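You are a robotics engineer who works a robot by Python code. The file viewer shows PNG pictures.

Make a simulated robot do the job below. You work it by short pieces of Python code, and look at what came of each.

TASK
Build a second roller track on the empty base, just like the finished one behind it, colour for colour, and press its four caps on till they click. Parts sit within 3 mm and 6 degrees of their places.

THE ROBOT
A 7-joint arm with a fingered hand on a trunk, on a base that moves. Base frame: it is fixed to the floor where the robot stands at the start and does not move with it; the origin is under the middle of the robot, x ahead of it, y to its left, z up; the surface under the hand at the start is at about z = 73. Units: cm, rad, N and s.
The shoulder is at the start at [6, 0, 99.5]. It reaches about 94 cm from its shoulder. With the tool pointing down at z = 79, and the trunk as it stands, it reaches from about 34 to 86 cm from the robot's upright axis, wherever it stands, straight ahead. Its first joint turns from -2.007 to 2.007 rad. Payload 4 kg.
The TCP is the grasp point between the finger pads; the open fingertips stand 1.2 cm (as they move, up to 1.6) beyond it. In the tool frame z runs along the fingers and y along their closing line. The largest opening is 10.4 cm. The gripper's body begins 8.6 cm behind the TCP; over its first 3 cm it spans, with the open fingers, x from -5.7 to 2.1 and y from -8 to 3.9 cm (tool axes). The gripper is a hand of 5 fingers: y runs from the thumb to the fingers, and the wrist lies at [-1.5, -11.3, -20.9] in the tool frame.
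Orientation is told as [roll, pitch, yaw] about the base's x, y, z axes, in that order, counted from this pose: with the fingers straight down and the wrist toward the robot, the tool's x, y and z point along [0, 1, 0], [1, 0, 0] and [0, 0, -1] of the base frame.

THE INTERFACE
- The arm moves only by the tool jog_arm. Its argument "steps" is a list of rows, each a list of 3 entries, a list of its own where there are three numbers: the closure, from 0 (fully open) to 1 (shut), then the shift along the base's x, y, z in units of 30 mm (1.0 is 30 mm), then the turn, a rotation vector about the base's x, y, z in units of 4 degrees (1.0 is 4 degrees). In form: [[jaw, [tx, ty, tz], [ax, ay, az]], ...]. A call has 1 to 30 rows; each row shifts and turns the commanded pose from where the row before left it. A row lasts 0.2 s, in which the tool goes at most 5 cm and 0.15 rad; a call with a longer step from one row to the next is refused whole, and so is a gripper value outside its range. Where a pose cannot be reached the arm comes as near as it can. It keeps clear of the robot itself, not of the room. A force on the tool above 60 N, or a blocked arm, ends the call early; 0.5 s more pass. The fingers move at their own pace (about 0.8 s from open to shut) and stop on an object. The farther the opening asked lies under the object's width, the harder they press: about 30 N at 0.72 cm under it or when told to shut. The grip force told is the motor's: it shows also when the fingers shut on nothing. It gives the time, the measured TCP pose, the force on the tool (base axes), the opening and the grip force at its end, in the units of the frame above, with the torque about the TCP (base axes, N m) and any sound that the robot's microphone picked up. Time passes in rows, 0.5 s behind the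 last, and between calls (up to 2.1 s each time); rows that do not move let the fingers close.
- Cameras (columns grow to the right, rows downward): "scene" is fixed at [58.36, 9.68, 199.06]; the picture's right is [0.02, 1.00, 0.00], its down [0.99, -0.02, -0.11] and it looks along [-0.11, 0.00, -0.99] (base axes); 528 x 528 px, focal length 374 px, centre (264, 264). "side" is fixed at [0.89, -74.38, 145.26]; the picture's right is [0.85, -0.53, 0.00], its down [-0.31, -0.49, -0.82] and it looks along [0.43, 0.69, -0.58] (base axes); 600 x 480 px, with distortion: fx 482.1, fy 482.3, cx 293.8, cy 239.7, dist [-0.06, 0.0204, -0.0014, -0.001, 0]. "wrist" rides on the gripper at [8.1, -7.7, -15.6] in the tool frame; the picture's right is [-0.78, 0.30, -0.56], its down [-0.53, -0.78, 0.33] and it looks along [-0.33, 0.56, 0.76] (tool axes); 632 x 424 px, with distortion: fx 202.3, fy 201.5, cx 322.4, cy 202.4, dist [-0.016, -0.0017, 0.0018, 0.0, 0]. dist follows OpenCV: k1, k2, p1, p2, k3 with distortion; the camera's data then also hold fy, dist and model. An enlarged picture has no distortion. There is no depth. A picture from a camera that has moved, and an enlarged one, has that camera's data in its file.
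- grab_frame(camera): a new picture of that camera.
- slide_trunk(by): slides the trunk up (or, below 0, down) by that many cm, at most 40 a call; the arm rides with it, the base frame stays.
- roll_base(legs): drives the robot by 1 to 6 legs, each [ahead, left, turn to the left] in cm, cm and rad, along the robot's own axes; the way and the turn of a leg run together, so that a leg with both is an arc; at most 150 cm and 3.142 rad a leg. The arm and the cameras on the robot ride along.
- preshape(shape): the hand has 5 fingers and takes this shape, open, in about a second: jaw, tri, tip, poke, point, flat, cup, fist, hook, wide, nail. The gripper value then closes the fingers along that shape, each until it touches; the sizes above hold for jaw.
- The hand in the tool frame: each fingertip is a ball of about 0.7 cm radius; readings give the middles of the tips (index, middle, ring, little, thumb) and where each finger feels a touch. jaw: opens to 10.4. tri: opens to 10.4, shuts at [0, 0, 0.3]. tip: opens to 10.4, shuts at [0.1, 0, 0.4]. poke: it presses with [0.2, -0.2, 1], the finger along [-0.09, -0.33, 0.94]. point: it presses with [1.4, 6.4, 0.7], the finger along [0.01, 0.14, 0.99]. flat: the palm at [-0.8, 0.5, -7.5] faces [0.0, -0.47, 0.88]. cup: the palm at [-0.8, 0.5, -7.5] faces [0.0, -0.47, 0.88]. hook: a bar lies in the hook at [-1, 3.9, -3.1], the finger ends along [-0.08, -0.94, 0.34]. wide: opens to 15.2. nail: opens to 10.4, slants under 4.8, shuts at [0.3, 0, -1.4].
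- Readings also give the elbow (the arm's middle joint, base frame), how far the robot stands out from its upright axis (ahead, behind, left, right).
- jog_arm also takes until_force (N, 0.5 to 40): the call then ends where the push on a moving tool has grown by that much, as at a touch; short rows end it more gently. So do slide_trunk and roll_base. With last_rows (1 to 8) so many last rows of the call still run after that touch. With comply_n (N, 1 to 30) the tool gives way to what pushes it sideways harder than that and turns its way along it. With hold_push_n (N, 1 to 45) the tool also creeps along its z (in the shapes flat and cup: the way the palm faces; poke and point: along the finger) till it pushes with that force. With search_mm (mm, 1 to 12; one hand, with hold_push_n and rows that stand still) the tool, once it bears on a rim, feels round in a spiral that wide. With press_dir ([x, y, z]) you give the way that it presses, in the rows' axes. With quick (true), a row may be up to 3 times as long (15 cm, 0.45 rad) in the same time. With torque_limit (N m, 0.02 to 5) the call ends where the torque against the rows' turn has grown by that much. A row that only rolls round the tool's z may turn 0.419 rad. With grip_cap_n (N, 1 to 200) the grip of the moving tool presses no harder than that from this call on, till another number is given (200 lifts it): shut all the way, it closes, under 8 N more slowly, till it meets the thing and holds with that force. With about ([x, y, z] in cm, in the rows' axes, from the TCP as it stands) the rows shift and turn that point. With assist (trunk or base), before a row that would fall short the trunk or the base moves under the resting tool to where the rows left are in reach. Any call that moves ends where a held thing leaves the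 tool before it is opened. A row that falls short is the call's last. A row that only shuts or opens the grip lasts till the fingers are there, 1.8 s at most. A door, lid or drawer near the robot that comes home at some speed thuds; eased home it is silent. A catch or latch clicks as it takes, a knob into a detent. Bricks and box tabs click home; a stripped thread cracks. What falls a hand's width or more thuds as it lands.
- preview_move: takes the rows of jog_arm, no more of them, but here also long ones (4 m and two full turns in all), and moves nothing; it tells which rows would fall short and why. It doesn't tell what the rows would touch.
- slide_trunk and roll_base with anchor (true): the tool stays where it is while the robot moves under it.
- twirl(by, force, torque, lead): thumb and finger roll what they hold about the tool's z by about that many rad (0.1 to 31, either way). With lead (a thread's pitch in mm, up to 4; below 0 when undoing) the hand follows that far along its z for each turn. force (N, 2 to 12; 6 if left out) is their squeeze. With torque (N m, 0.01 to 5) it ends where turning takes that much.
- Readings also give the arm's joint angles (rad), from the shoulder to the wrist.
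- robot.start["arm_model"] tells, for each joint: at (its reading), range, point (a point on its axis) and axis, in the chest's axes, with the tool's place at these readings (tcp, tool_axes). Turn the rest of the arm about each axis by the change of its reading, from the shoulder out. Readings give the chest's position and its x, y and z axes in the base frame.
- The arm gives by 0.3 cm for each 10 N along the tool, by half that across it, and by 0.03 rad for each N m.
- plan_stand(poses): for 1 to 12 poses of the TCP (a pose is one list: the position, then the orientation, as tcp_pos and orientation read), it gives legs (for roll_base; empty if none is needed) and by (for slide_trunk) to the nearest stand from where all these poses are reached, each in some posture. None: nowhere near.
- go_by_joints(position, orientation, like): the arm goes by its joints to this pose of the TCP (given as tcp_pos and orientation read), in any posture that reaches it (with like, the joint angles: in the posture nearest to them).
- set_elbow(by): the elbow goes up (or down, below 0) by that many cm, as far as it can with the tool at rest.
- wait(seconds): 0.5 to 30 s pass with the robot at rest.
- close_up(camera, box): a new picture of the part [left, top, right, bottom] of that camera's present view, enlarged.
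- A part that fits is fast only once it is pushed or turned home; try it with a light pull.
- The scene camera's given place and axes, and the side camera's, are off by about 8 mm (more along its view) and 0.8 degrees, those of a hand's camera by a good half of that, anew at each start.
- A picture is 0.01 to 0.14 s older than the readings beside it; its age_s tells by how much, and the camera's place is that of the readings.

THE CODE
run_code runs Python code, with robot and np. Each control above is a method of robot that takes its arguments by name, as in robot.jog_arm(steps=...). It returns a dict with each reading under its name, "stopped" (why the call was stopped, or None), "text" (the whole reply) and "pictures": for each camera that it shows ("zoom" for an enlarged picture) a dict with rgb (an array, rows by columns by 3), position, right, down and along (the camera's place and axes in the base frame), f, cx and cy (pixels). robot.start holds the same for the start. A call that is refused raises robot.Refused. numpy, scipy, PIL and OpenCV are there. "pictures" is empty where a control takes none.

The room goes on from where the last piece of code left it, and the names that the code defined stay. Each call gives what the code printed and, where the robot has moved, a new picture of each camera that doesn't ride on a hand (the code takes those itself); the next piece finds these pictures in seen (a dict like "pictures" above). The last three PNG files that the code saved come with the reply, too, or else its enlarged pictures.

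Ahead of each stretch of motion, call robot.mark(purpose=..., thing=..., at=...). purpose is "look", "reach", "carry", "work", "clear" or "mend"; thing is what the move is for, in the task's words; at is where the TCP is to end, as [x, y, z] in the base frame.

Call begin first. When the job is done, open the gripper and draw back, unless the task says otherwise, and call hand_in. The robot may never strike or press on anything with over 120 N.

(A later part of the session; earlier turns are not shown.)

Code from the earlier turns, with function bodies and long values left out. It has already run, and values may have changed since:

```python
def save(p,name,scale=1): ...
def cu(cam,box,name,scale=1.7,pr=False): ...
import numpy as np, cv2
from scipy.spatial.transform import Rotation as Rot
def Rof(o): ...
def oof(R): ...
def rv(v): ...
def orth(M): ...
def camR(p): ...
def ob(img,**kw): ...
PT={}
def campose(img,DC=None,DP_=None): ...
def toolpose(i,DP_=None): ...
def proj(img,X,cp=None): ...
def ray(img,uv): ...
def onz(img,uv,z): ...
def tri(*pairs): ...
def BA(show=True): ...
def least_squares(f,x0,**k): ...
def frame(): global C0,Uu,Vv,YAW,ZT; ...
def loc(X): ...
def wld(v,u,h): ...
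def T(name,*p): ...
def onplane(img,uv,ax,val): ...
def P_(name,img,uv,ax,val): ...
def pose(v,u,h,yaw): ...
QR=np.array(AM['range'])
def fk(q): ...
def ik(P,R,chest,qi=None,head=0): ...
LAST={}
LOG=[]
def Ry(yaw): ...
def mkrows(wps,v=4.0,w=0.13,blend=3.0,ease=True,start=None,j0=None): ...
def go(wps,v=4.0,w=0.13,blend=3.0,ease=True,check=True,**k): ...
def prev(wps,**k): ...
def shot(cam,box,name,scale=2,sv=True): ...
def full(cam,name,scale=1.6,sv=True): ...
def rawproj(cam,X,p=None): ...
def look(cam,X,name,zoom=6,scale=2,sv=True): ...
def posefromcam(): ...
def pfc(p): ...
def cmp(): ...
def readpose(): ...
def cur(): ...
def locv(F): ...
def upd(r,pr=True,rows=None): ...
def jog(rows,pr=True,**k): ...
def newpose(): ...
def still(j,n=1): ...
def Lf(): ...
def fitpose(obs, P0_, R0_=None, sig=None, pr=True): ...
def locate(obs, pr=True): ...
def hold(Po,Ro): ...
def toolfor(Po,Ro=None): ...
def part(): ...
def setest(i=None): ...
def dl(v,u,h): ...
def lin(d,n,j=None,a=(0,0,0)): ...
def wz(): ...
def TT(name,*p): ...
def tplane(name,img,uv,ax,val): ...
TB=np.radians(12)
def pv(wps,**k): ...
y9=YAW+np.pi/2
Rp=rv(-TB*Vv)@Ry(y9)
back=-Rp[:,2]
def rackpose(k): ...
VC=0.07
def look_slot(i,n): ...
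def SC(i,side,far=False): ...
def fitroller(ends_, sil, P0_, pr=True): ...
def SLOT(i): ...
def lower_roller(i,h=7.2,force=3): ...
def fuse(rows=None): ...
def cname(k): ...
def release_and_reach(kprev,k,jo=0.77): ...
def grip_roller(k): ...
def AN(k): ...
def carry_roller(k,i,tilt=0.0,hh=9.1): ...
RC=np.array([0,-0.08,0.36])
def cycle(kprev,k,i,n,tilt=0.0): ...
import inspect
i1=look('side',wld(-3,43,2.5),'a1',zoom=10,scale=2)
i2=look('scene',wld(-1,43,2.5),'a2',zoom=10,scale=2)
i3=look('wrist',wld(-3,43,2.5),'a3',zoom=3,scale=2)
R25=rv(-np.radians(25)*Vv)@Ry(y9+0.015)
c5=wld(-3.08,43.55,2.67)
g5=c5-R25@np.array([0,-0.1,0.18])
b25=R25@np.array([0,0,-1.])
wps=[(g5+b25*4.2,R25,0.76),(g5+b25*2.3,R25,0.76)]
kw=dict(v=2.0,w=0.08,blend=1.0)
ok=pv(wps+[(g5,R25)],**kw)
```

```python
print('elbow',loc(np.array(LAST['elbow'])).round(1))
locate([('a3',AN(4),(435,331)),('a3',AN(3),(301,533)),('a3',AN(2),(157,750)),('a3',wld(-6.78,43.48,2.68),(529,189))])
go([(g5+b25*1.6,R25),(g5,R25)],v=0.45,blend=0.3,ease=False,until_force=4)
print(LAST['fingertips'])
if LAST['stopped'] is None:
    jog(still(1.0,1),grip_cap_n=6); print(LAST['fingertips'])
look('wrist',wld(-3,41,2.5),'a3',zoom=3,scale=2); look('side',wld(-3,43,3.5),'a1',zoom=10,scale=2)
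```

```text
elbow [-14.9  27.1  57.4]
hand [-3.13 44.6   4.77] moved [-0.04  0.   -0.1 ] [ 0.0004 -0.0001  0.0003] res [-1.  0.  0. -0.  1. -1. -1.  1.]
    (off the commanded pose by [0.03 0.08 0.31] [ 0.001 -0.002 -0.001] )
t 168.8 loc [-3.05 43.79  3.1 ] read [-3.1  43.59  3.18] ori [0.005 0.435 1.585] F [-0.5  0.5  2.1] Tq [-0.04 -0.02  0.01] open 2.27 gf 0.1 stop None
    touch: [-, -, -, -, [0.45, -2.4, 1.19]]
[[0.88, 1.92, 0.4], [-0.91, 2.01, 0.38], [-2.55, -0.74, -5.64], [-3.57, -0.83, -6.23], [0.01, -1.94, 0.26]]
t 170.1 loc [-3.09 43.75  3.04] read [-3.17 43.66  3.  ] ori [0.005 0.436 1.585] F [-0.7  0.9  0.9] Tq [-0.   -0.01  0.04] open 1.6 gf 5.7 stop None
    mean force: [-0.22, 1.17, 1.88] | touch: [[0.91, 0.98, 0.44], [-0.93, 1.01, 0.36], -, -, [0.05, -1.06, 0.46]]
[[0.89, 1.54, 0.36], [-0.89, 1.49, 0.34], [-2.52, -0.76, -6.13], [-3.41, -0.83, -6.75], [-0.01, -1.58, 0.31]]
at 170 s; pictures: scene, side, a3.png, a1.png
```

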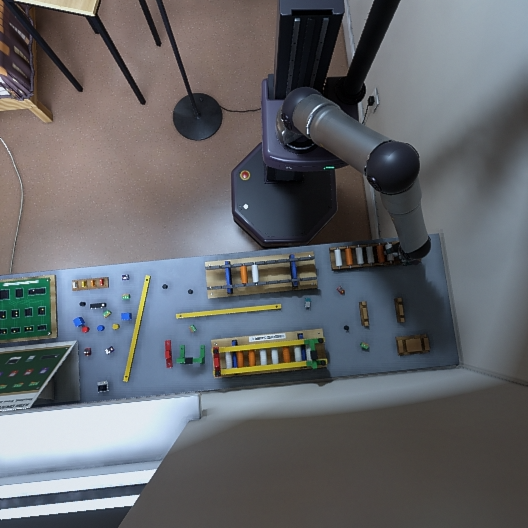

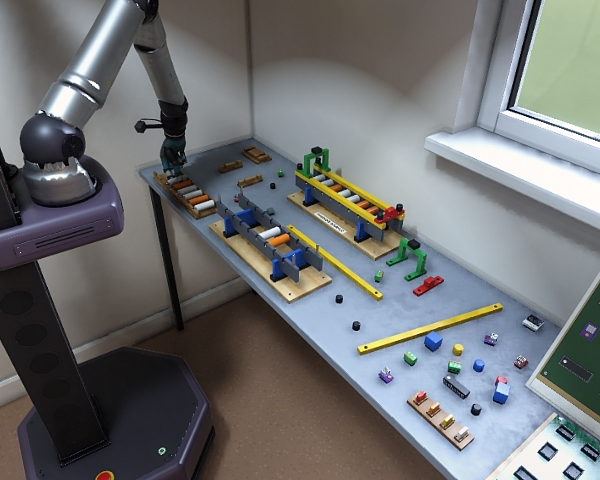

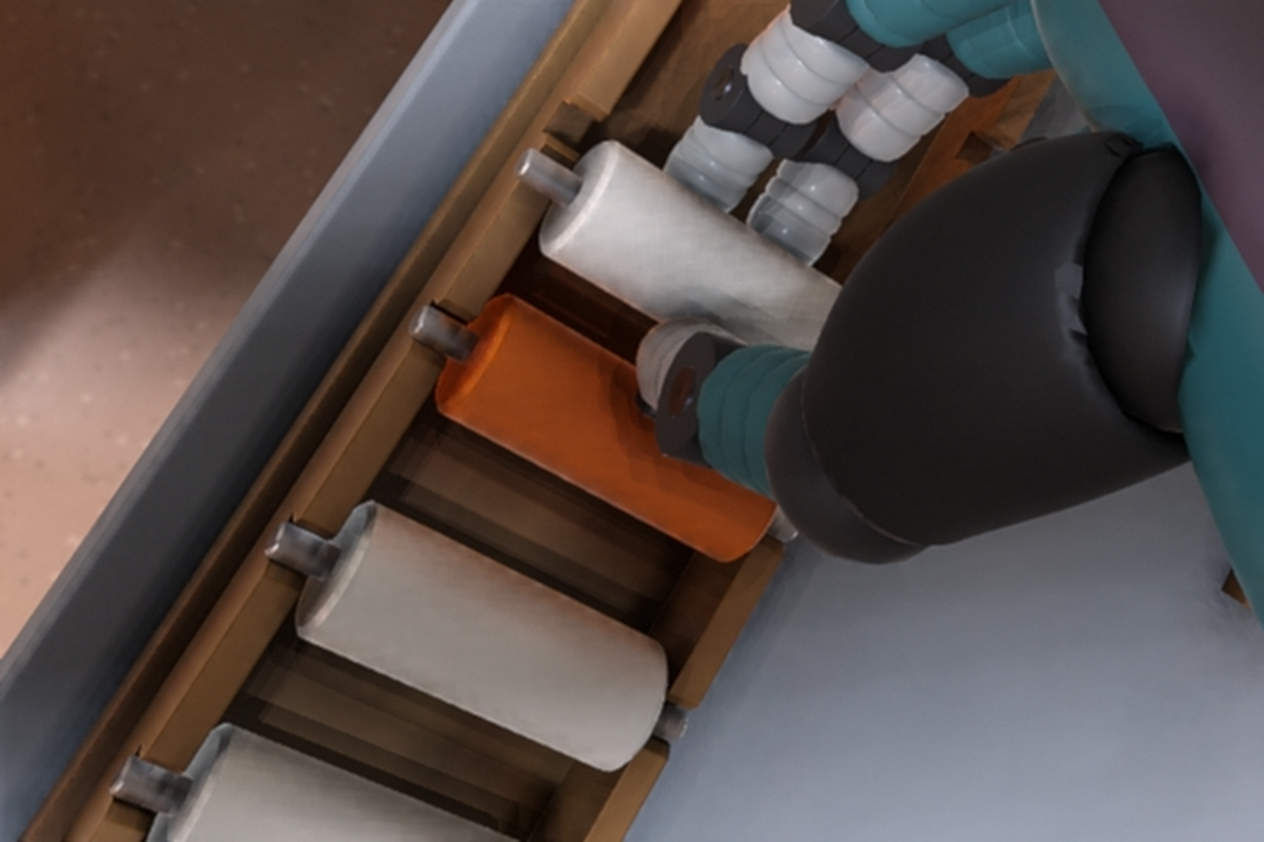

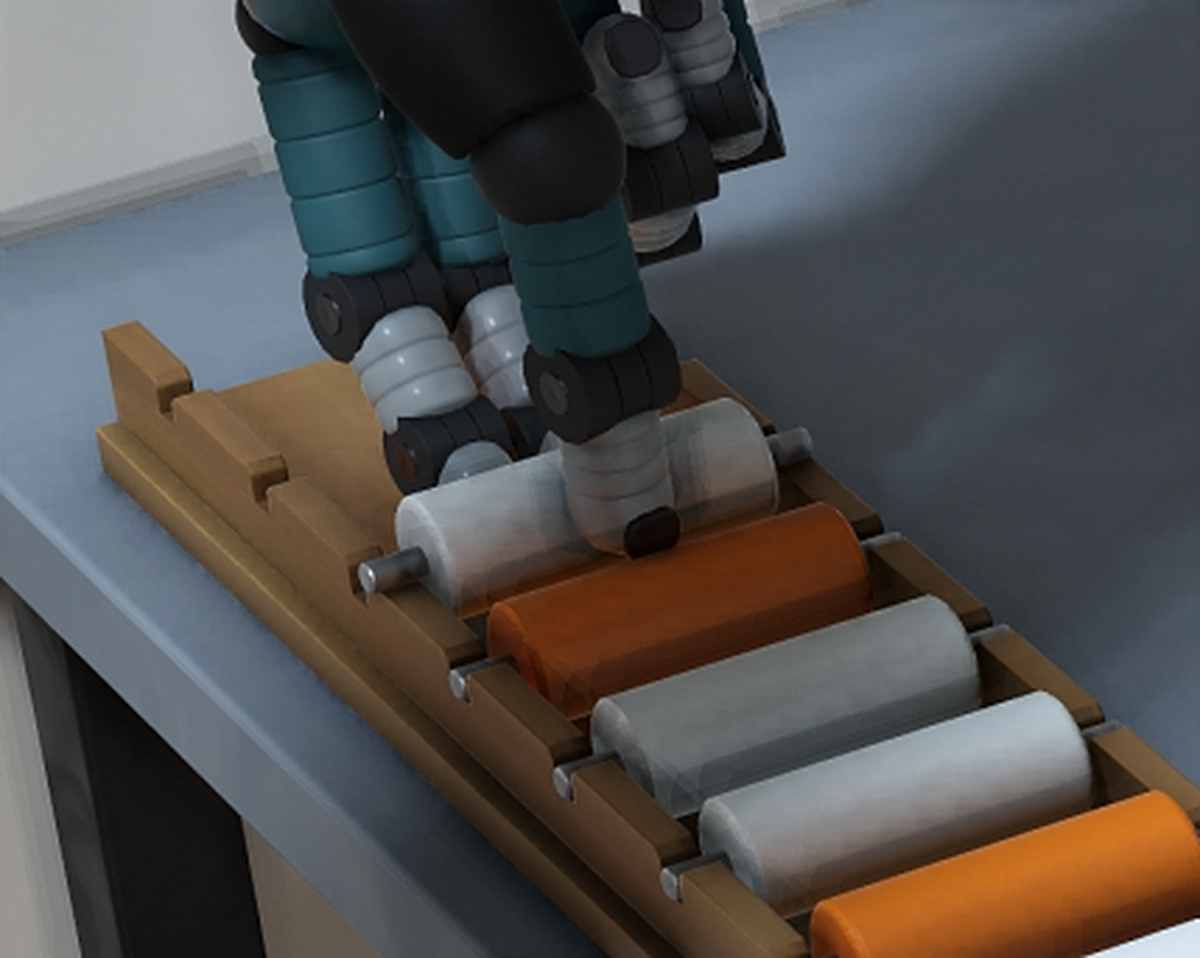

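```python
locate([('a3',AN(4),(419,323)),('a3',AN(3),(274,541)),('a3',AN(2),(121,777)),('a3',wld(-6.78,43.48,2.68),(524,166))])
hold(c5,R25@np.linalg.inv(Ry(y9))@Lf())
for L in LOG[-22:]:
    if L.get('finger_force',0)>3: print(L.get('clock'),L.get('opening'),np.array(L['fingertips'])[[0,1,4]].tolist(),L.get('touch'))
```

```text
hand [-3.11 43.78  2.9 ] moved [-0.02  0.02 -0.14] [ 0.0003 -0.0002  0.0004] res [ 0. -1.  2. -1.  0. -0. -3.  2.]
in tool [-0.03 -0.11  0.3 ]
131.1 1.74 [[0.85, 1.48, 0.35], [-0.81, 1.44, 0.38], [-0.03, -1.57, 0.19]] [[0.89, 1.0, 0.44], [-0.8, 0.93, 0.58], None, None, [-0.02, -0.96, 0.34]]
135.9 1.68 [[0.91, 1.46, 0.36], [-0.92, 1.45, 0.42], [-0.01, -1.51, 0.43]] [[0.86, 0.95, 0.45], [-0.86, 0.77, 0.51], None, None, [-0.04, -1.11, 0.3]]
137.8 1.71 [[0.86, 1.38, 0.39], [-0.89, 1.3, 0.33], [0.0, -1.7, 0.33]] [[0.73, 0.85, 0.56], [-0.73, 0.82, 0.53], None, None, [0.07, -1.08, 0.34]]
147.5 1.72 [[0.84, 1.41, 0.37], [-0.71, 1.47, 0.47], [0.03, -1.56, 0.33]] [[0.83, 0.91, 0.28], [-0.83, 0.88, 0.3], None, None, [-0.04, -1.07, 0.29]]
152.7 1.65 [[0.84, 1.41, 0.37], [-0.86, 1.34, 0.33], [-0.03, -1.68, 0.27]] [[0.8, 0.98, 0.26], [-0.81, 0.9, 0.35], None, None, [0.0, -1.11, 0.28]]
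154.3 1.65 [[0.84, 1.41, 0.37], [-0.86, 1.34, 0.33], [-0.03, -1.68, 0.27]] [[0.78, 0.93, 0.34], [-0.8, 0.96, 0.31], None, None, [0.03, -1.15, 0.27]]
163.9 1.42 [[0.79, 1.47, 0.4], [-0.89, 1.5, 0.34], [-0.11, -1.61, 0.31]] [[0.78, 0.92, 0.44], [-0.85, 0.9, 0.48], None, None, [0.03, -1.1, 0.46]]
170.1 1.6 [[0.89, 1.54, 0.36], [-0.89, 1.49, 0.34], [-0.01, -1.58, 0.31]] [[0.91, 0.98, 0.44], [-0.93, 1.01, 0.36], None, None, [0.05, -1.06, 0.46]]
at 170 s; pictures: none, as the robot has not moved
```

```python
rows=lin(dl(0,0.33,0.08),2,1.0)+lin(dl(0,-0.04,-0.32),3,1.0)+still(1.0,3)
print(rows[0],rows[2])
jog(rows); print(LAST['fingertips'])
look('wrist',wld(-3,41,2.5),'a3',zoom=3,scale=2); look('side',wld(-3,43,3.5),'a1',zoom=10,scale=2)
```

```text
[1.0, [-0.004114023986086074, 0.05484591877835496, 0.013333333333333334], [0.0, 0.0, 0.0]] [1.0, [0.0003324463827140262, -0.0044319934366347435, -0.035555555555555556], [0.0, 0.0, 0.0]]
t 171.9 loc [-3.11 44.07  2.69] read [-3.14 43.92  2.97] ori [0.004 0.435 1.586] F [ 0.3 -0.1  3. ] Tq [-0.01 -0.02 -0.02] open 1.57 gf 5.9 stop None
    mean force: [0.2, 0.04, 2.69] | touch: [[0.83, 0.94, 0.47], [-0.89, 0.94, 0.39], -, -, [0.08, -1.1, 0.31]]
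[[0.76, 1.43, 0.44], [-0.91, 1.47, 0.41], [-2.46, -0.42, -6.6], [-3.65, -0.63, -7.13], [-0.01, -1.58, 0.31]]
at 172 s; pictures: scene, side, a3.png, a1.png
```

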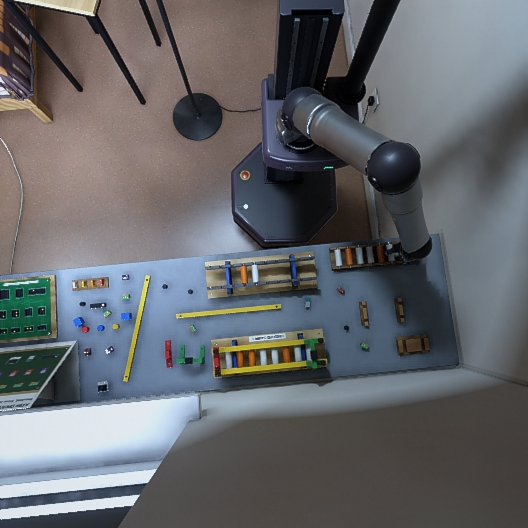

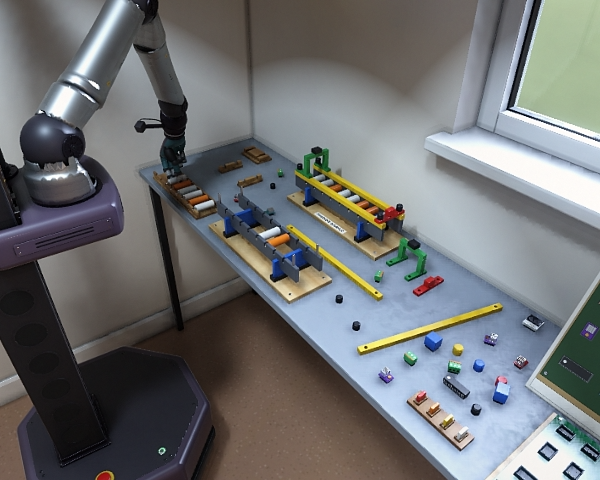

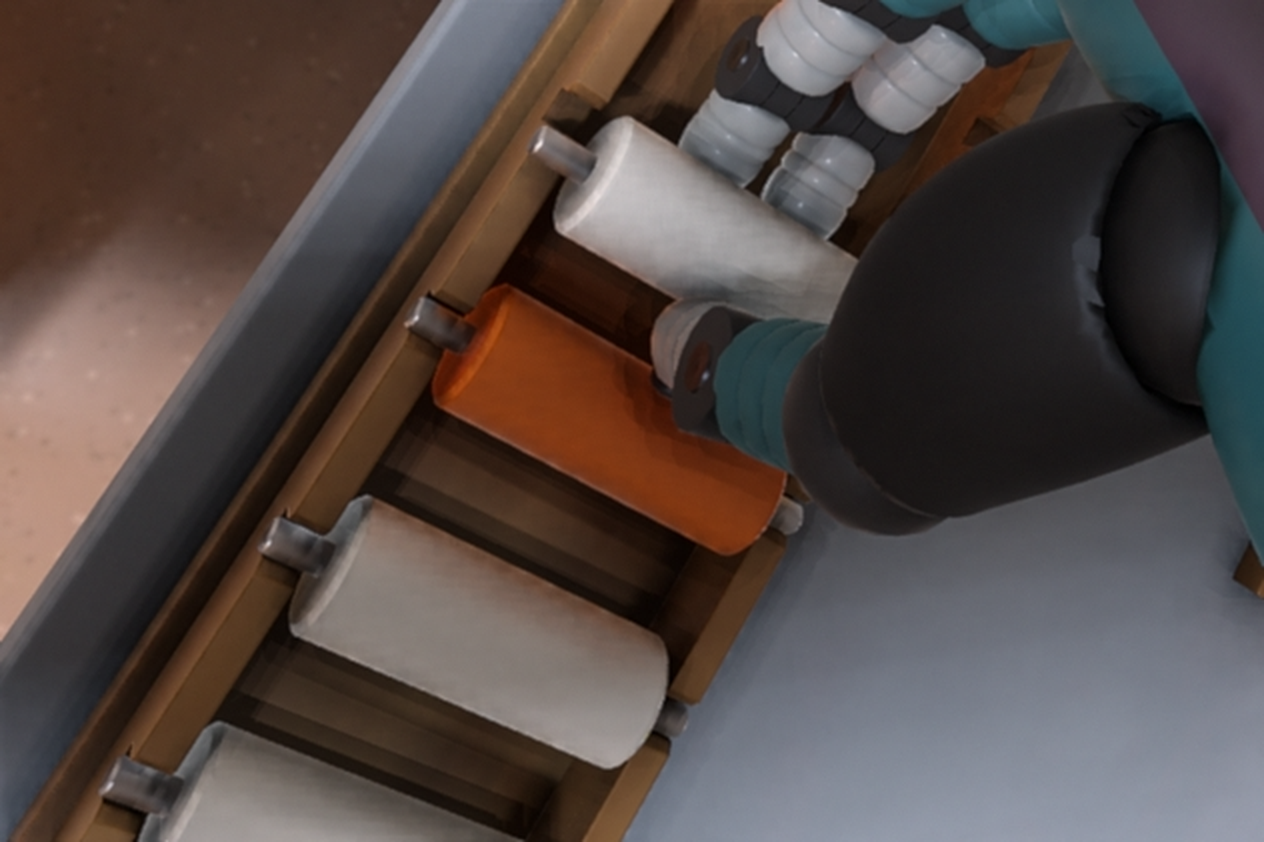

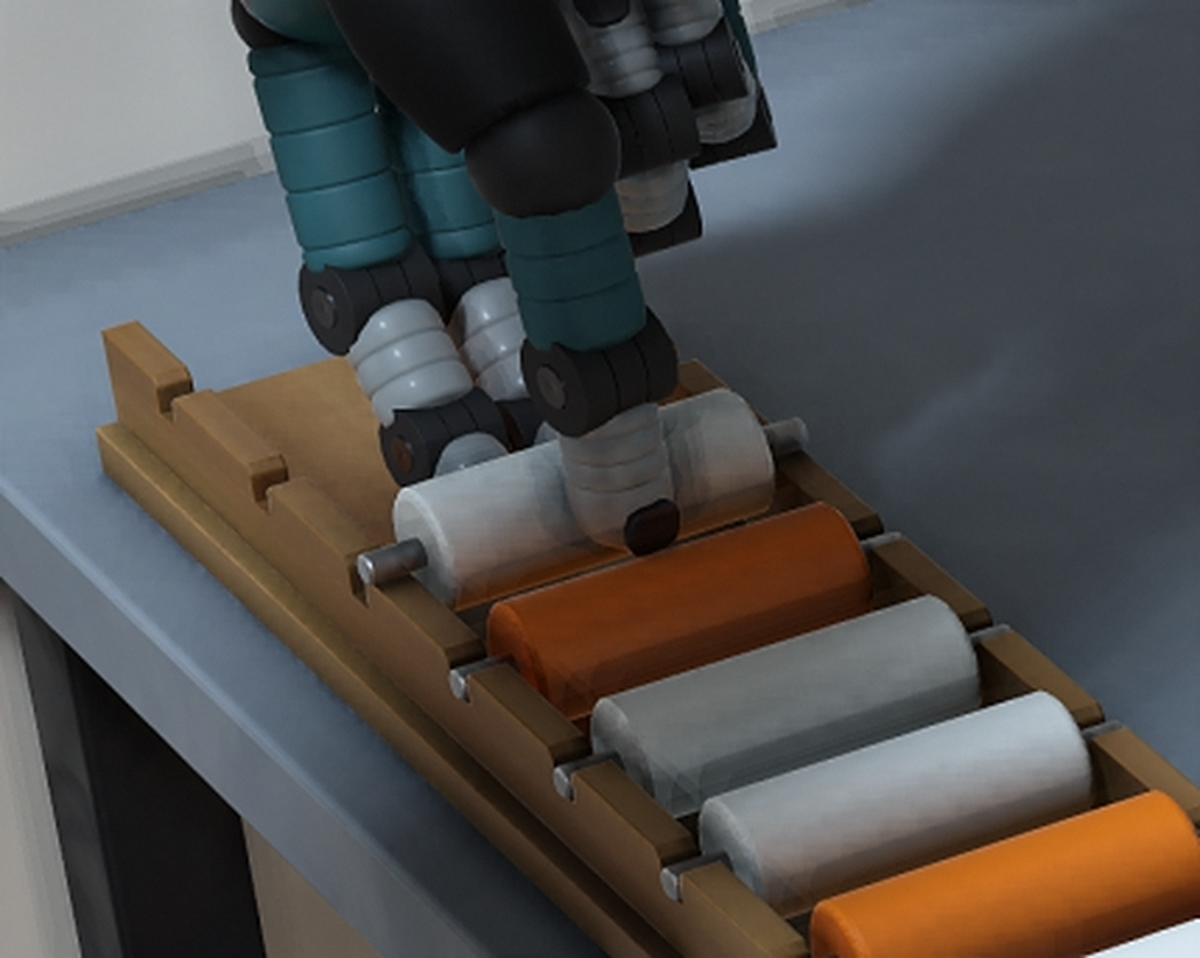

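```python
locate([('a3',AN(4),(413,314)),('a3',AN(3),(268,536)),('a3',AN(2),(110,778))])
c,Rr=fitroller([('a1',-1,(364,569)),('a1',1,(802,430)),('a3',-1,(537,142))],[],wld(-3.1,43.8,2.67))
hold(c,Rr)
```

```text
hand [-3.01 44.12  2.76] moved [0.1  0.05 0.07] [-0.0003  0.0001 -0.    ] res [ 2. -1.  0.  1. -1.  1.]
roller [-2.99 43.87  2.66] yaw,pitch [1.1 0. ] sd [0.03 0.08 0.06] [1.  0.7] res [ 0.2 -0.1  0.  -0.  -0.2 -0.2]
in tool [-0.02 -0.18  0.2 ]
at 172 s; pictures: none, as the robot has not moved
```

```python
def carry2(k,i,c,Rr,t0,tilt=12.0,hh=9.1):
    P,R=cur(); hold(c,Rr@Lf().T@rv(-np.radians(t0)*Vv)@Lf())
    Pt,Rt=toolfor(wld(VC,SLOT(i)+0.15,hh),rv(-np.radians(tilt)*Vv)@Lf())
    robot.mark(purpose='carry',thing=cname(k),at=(Pt-[0,0,1.5]).tolist())
    l=loc(P); u2=min(l[1]-2,27)
    wps=[(P+[0,0,4.5],R),(wld(-1.5,u2,15.2),rv(0.5*Rot.from_matrix(Rt@R.T).as_rotvec())@R),(Pt+dl(0,0.6,5.4),Rt),(Pt,Rt)]
    kw=dict(v=3.8,blend=[2.5,5,3.0])
    assert pv(wps,**kw); go(wps,**kw); print(LAST['fingertips'],LAST['joint angles'])
carry2(5,5,c,Rr,25)
look_slot(5,'s5'); look('scene',wld(0,SLOT(5),10),'s5c')
```

```text
in tool [-0.02 -0.18  0.2 ]
17 every row is in reach
t 176.5 loc [-0.01  2.01  9.17] read [-0.03  1.82  9.19] ori [0.007 0.208 1.571] F [ 0.   0.3 -0.4] Tq [-0.02  0.02 -0.02] open 1.41 gf 5.6 stop None
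    touch: [[0.95, 0.96, 0.41], [-0.87, 1.0, 0.41], -, -, [-0.04, -1.0, 0.26]]
[[0.86, 1.43, 0.43], [-0.84, 1.45, 0.37], [-2.46, -0.42, -6.6], [-3.65, -0.63, -7.13], [-0.01, -1.58, 0.31]] [0.733, 0.808, 0.454, 1.766, 0.091, 0.824, -2.08]
at 176 s; pictures: scene, side, s5w.png, s5s.png, s5c.png
```

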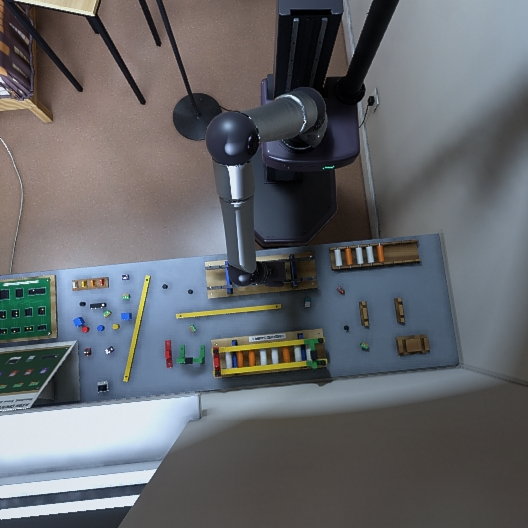

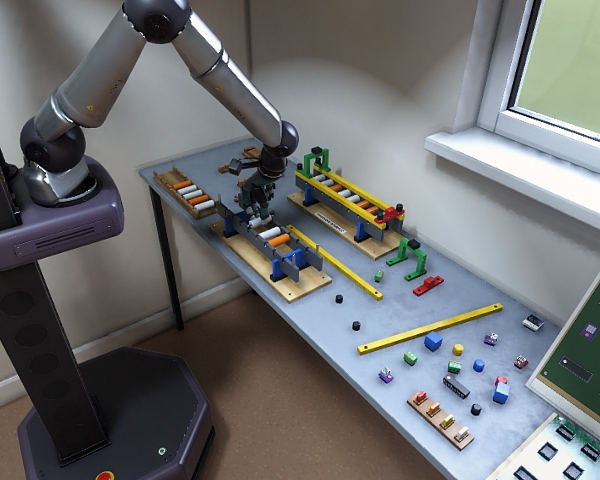

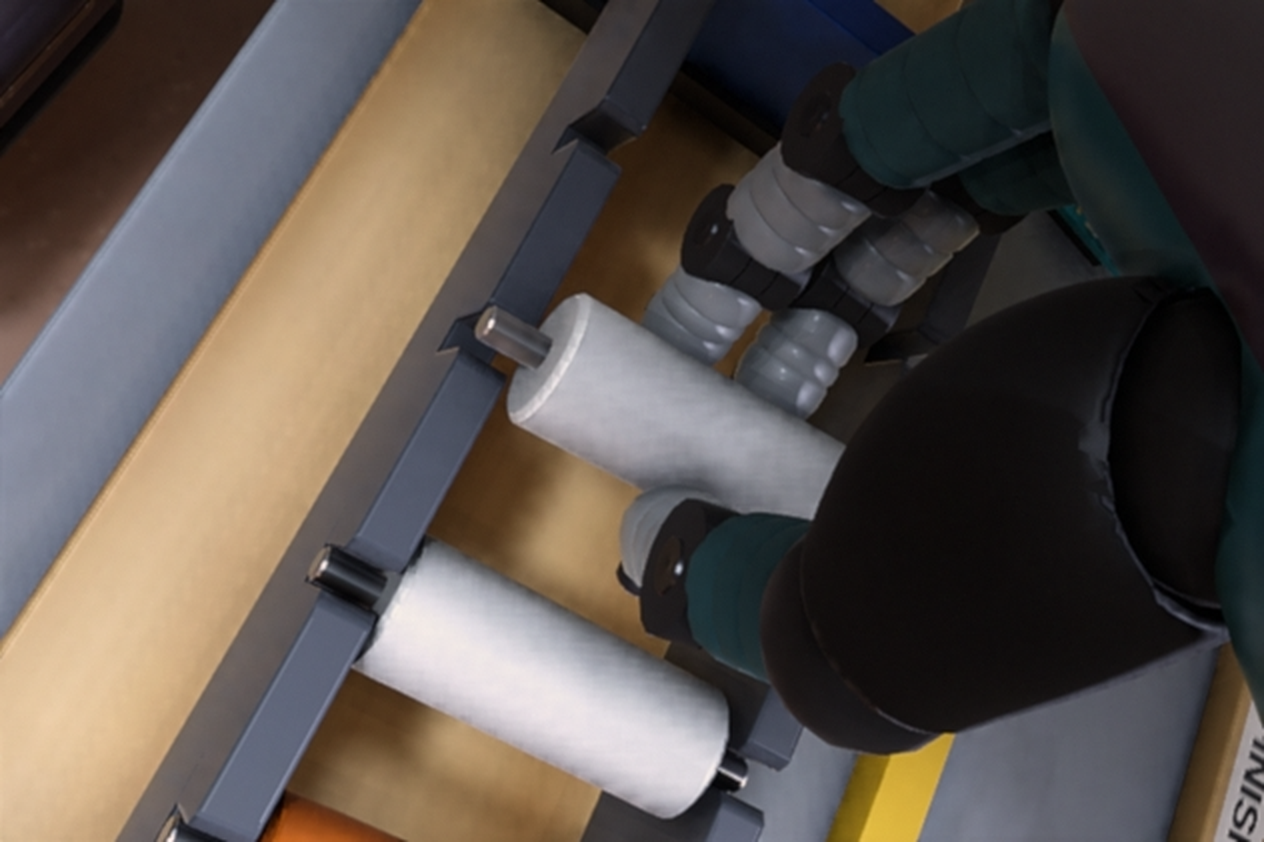

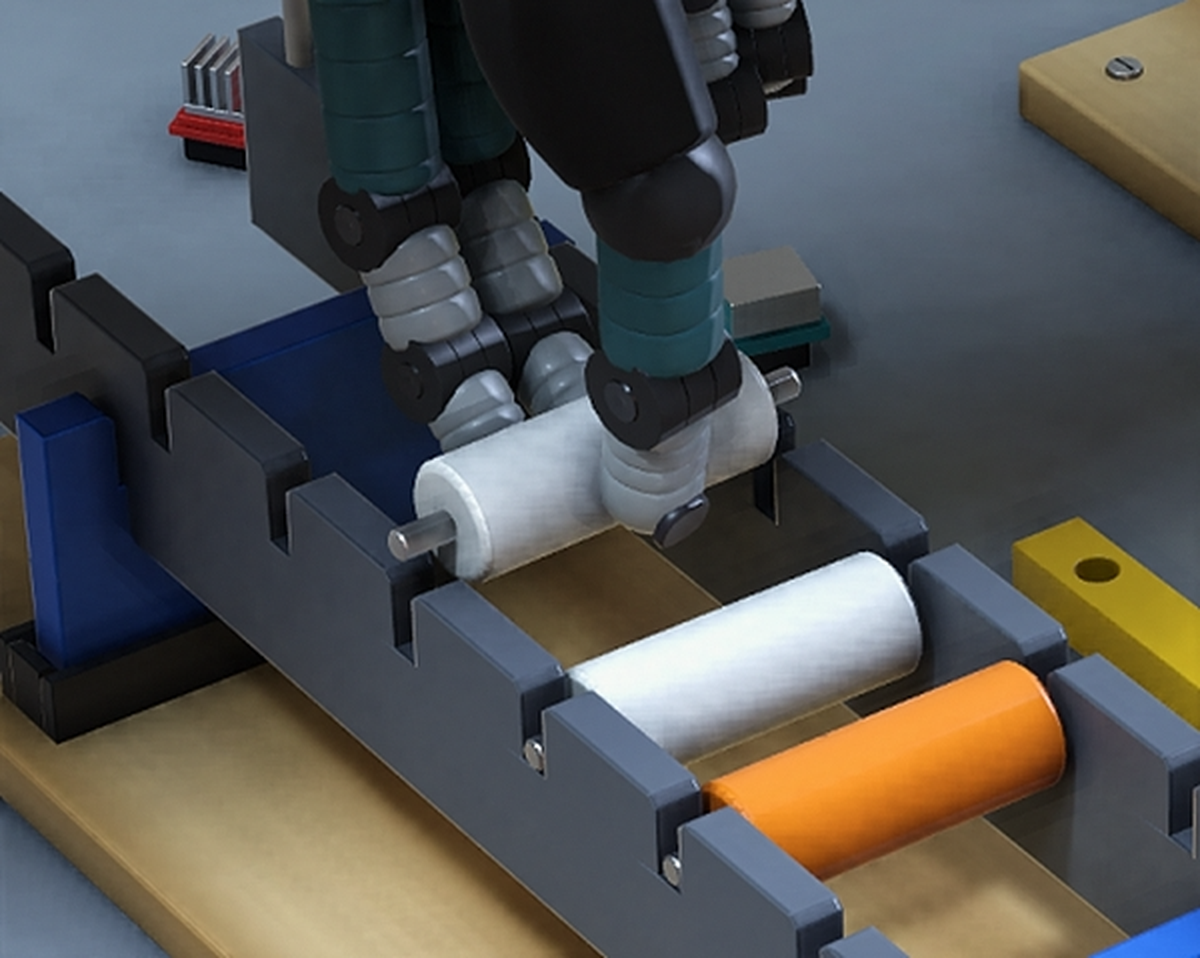

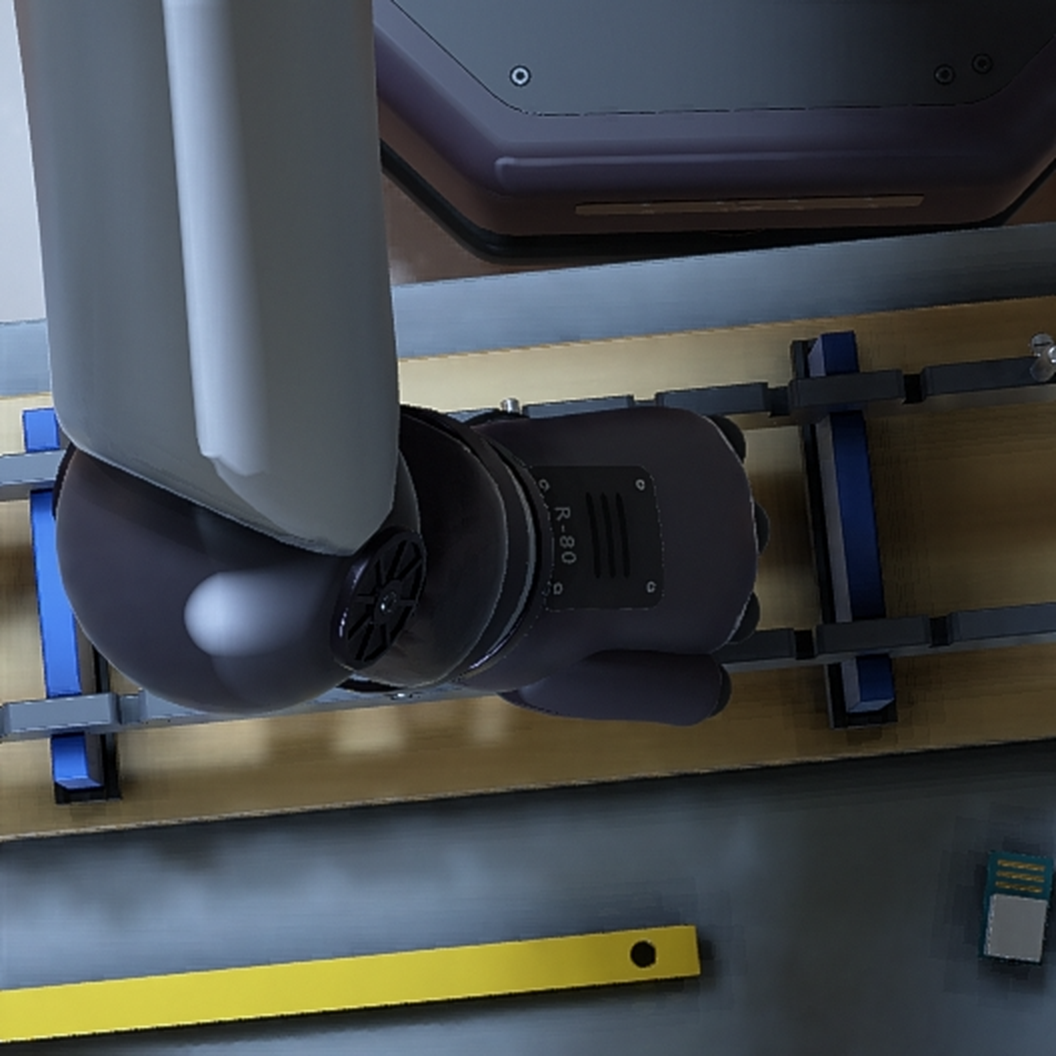

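```python
for n in ['T1','T2','T3','T4']:
    P,R=cur(); print(n,proj('s5c',P+R@PT[n]).round(0))
for i in [4,5,6]: print(i,proj('s5w',SC(i,-1)).round(0),proj('s5w',SC(i,1)).round(0))
def Tmatch(img,uvs):
    P,R=cur(); out=[]
    for uv in uvs:
        n=min(['T1','T2','T3','T4'],key=lambda n:np.linalg.norm(proj(img,P+R@PT[n])-uv)); out.append((img,n,uv))
    return out
locate(Tmatch('s5c',[(543,485),(640,484),(558,589),(651,587)])+[('s5w',SC(5,-1),(439,351)),('s5w',SC(6,-1),(555,152))])
c,Rr=fitroller([('s5w',-1,(486,323)),('s5s',-1,(398,544)),('s5s',1,(794,380)),('s5c',-1,(510,400))],[('s5w',(700,355)),('s5w',(580,462))],part()[0])
```

```text
T1 [558. 588.]
T2 [544. 484.]
T3 [651. 586.]
T4 [641. 484.]
4 [301. 584.] [325. 544.]
5 [433. 355.] [454. 320.]
6 [548. 157.] [565. 127.]
hand [-0.02  1.97  9.08] moved [-0.01 -0.04 -0.09] [-0.0014  0.0001  0.0006] res [-0. -0. -1.  1. -1. -0. -1. -1. -0.  1. -1.  1.]
roller [0.02 1.82 8.84] yaw,pitch [ 1.9 -0.1] sd [0.03 0.04 0.05] [0.7 0.7] res [ 0.6 -0.1 -0.4  0.1 -0.4 -0.2 -0.7  0.2  1.8  1.1]
at 176 s; pictures: none, as the robot has not moved
```

```python
c,Rr=fitroller([('s5w',-1,(486,323)),('s5s',-1,(398,544)),('s5s',1,(794,380)),('s5c',-1,(510,400))],[],part()[0])
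hold(c,Rr); lower_roller(5,h=7.25)
look_slot(5,'s5b')
```

```text
roller [0.02 1.8  8.85] yaw,pitch [ 1.6 -0.2] sd [0.03 0.06 0.06] [0.7 0.7] res [ 0.4 -0.  -0.4  0.2  0.   0.  -0.7  0.1]
in tool [-0.03 -0.12  0.26]
t 178.3 loc [0.07 1.92 7.51] read [0.11 1.91 7.68] ori [0.011 0.21  1.542] F [-0.4 -1.3 -0.6] Tq [-0.02  0.02  0.01] open 1.24 gf 5.8 stop None
    touch: [[0.89, 0.91, 0.51], [-0.89, 0.84, 0.47], -, -, [0.0, -1.01, 0.45]]
7 roller at [0.09 1.75 7.28]
at 178 s; pictures: scene, side, s5bw.png, s5bs.png
```

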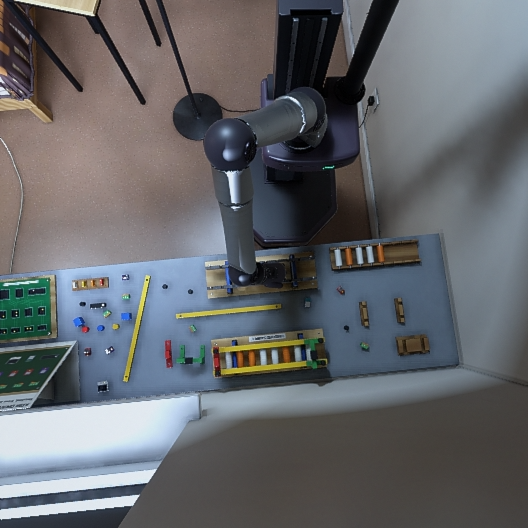

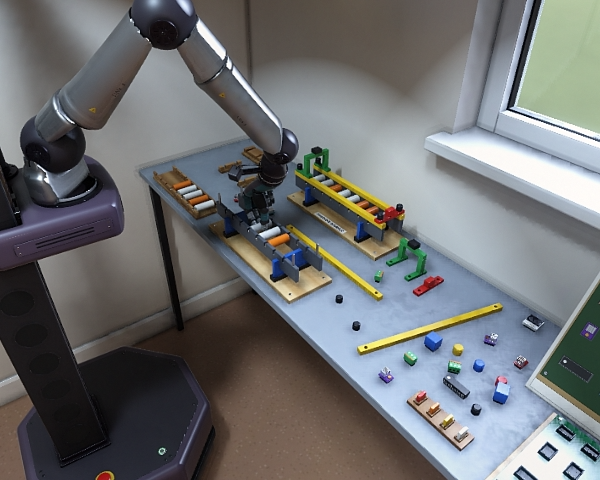

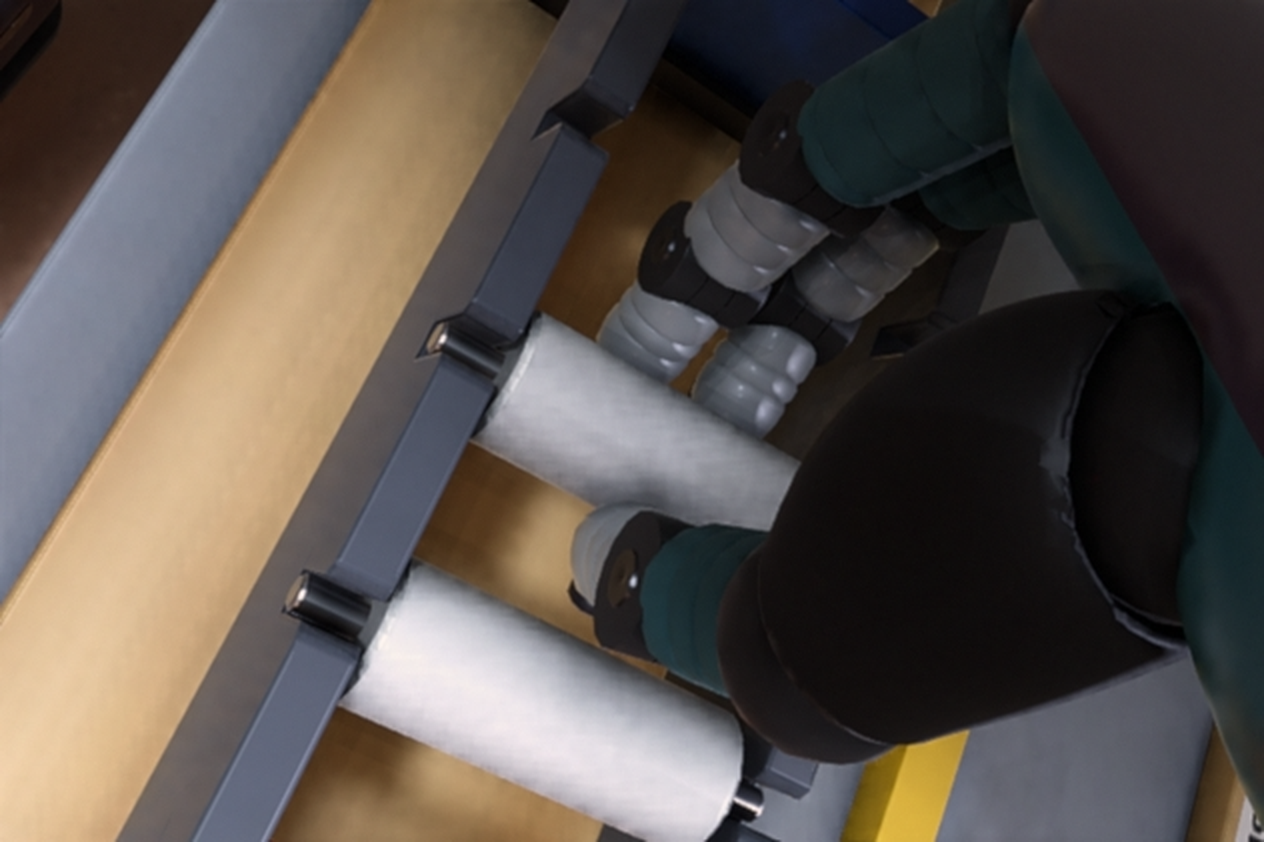

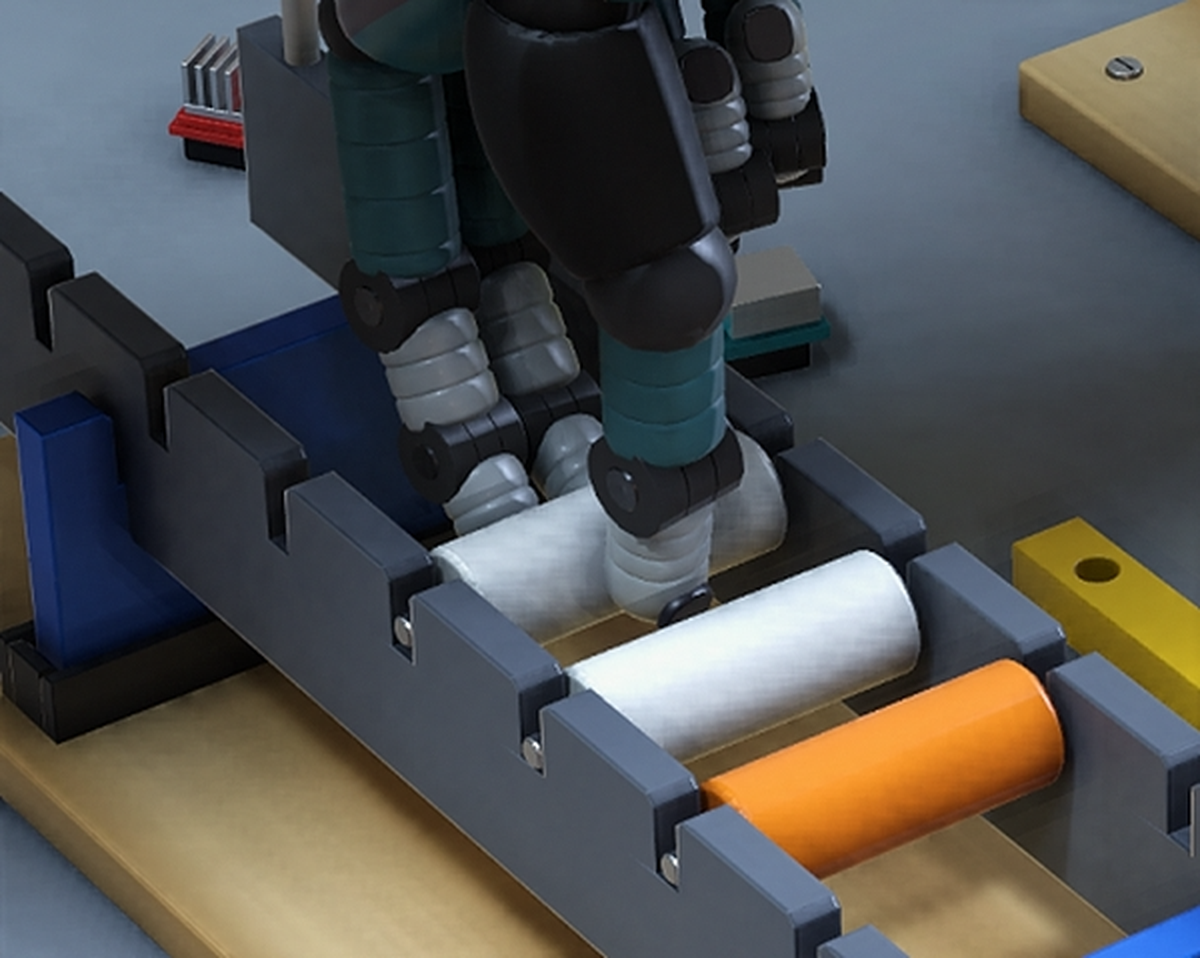

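```python
RC=np.array([0,-0.05,0.22])
def reach2(kprev,k,n):
    release_and_reach(kprev,k,0.78)
    look('wrist',wld(-3,26.38+3.6*k-2.5,2.5),n+'w',zoom=3,scale=2); look('side',wld(0,4,7),n+'p',5,2)
    for kk in range(k,max(-1,k-3),-1): print(kk,proj(n+'w',AN(kk)).round(0))
reach2(5,4,'r4')
```

```text
15 every row is in reach
t 184.4 loc [-3.11 41.28  4.95] read [-3.2  41.2   5.02] ori [-0.002  0.21   1.571] F [-0.4 -0.4  0.1] Tq [-0.04 -0.01  0.02] open 2.7 gf 0.0 stop None
4 [516. 178.]
3 [398. 379.]
2 [262. 613.]
at 184 s; pictures: scene, side, r4w.png, r4p.png
```

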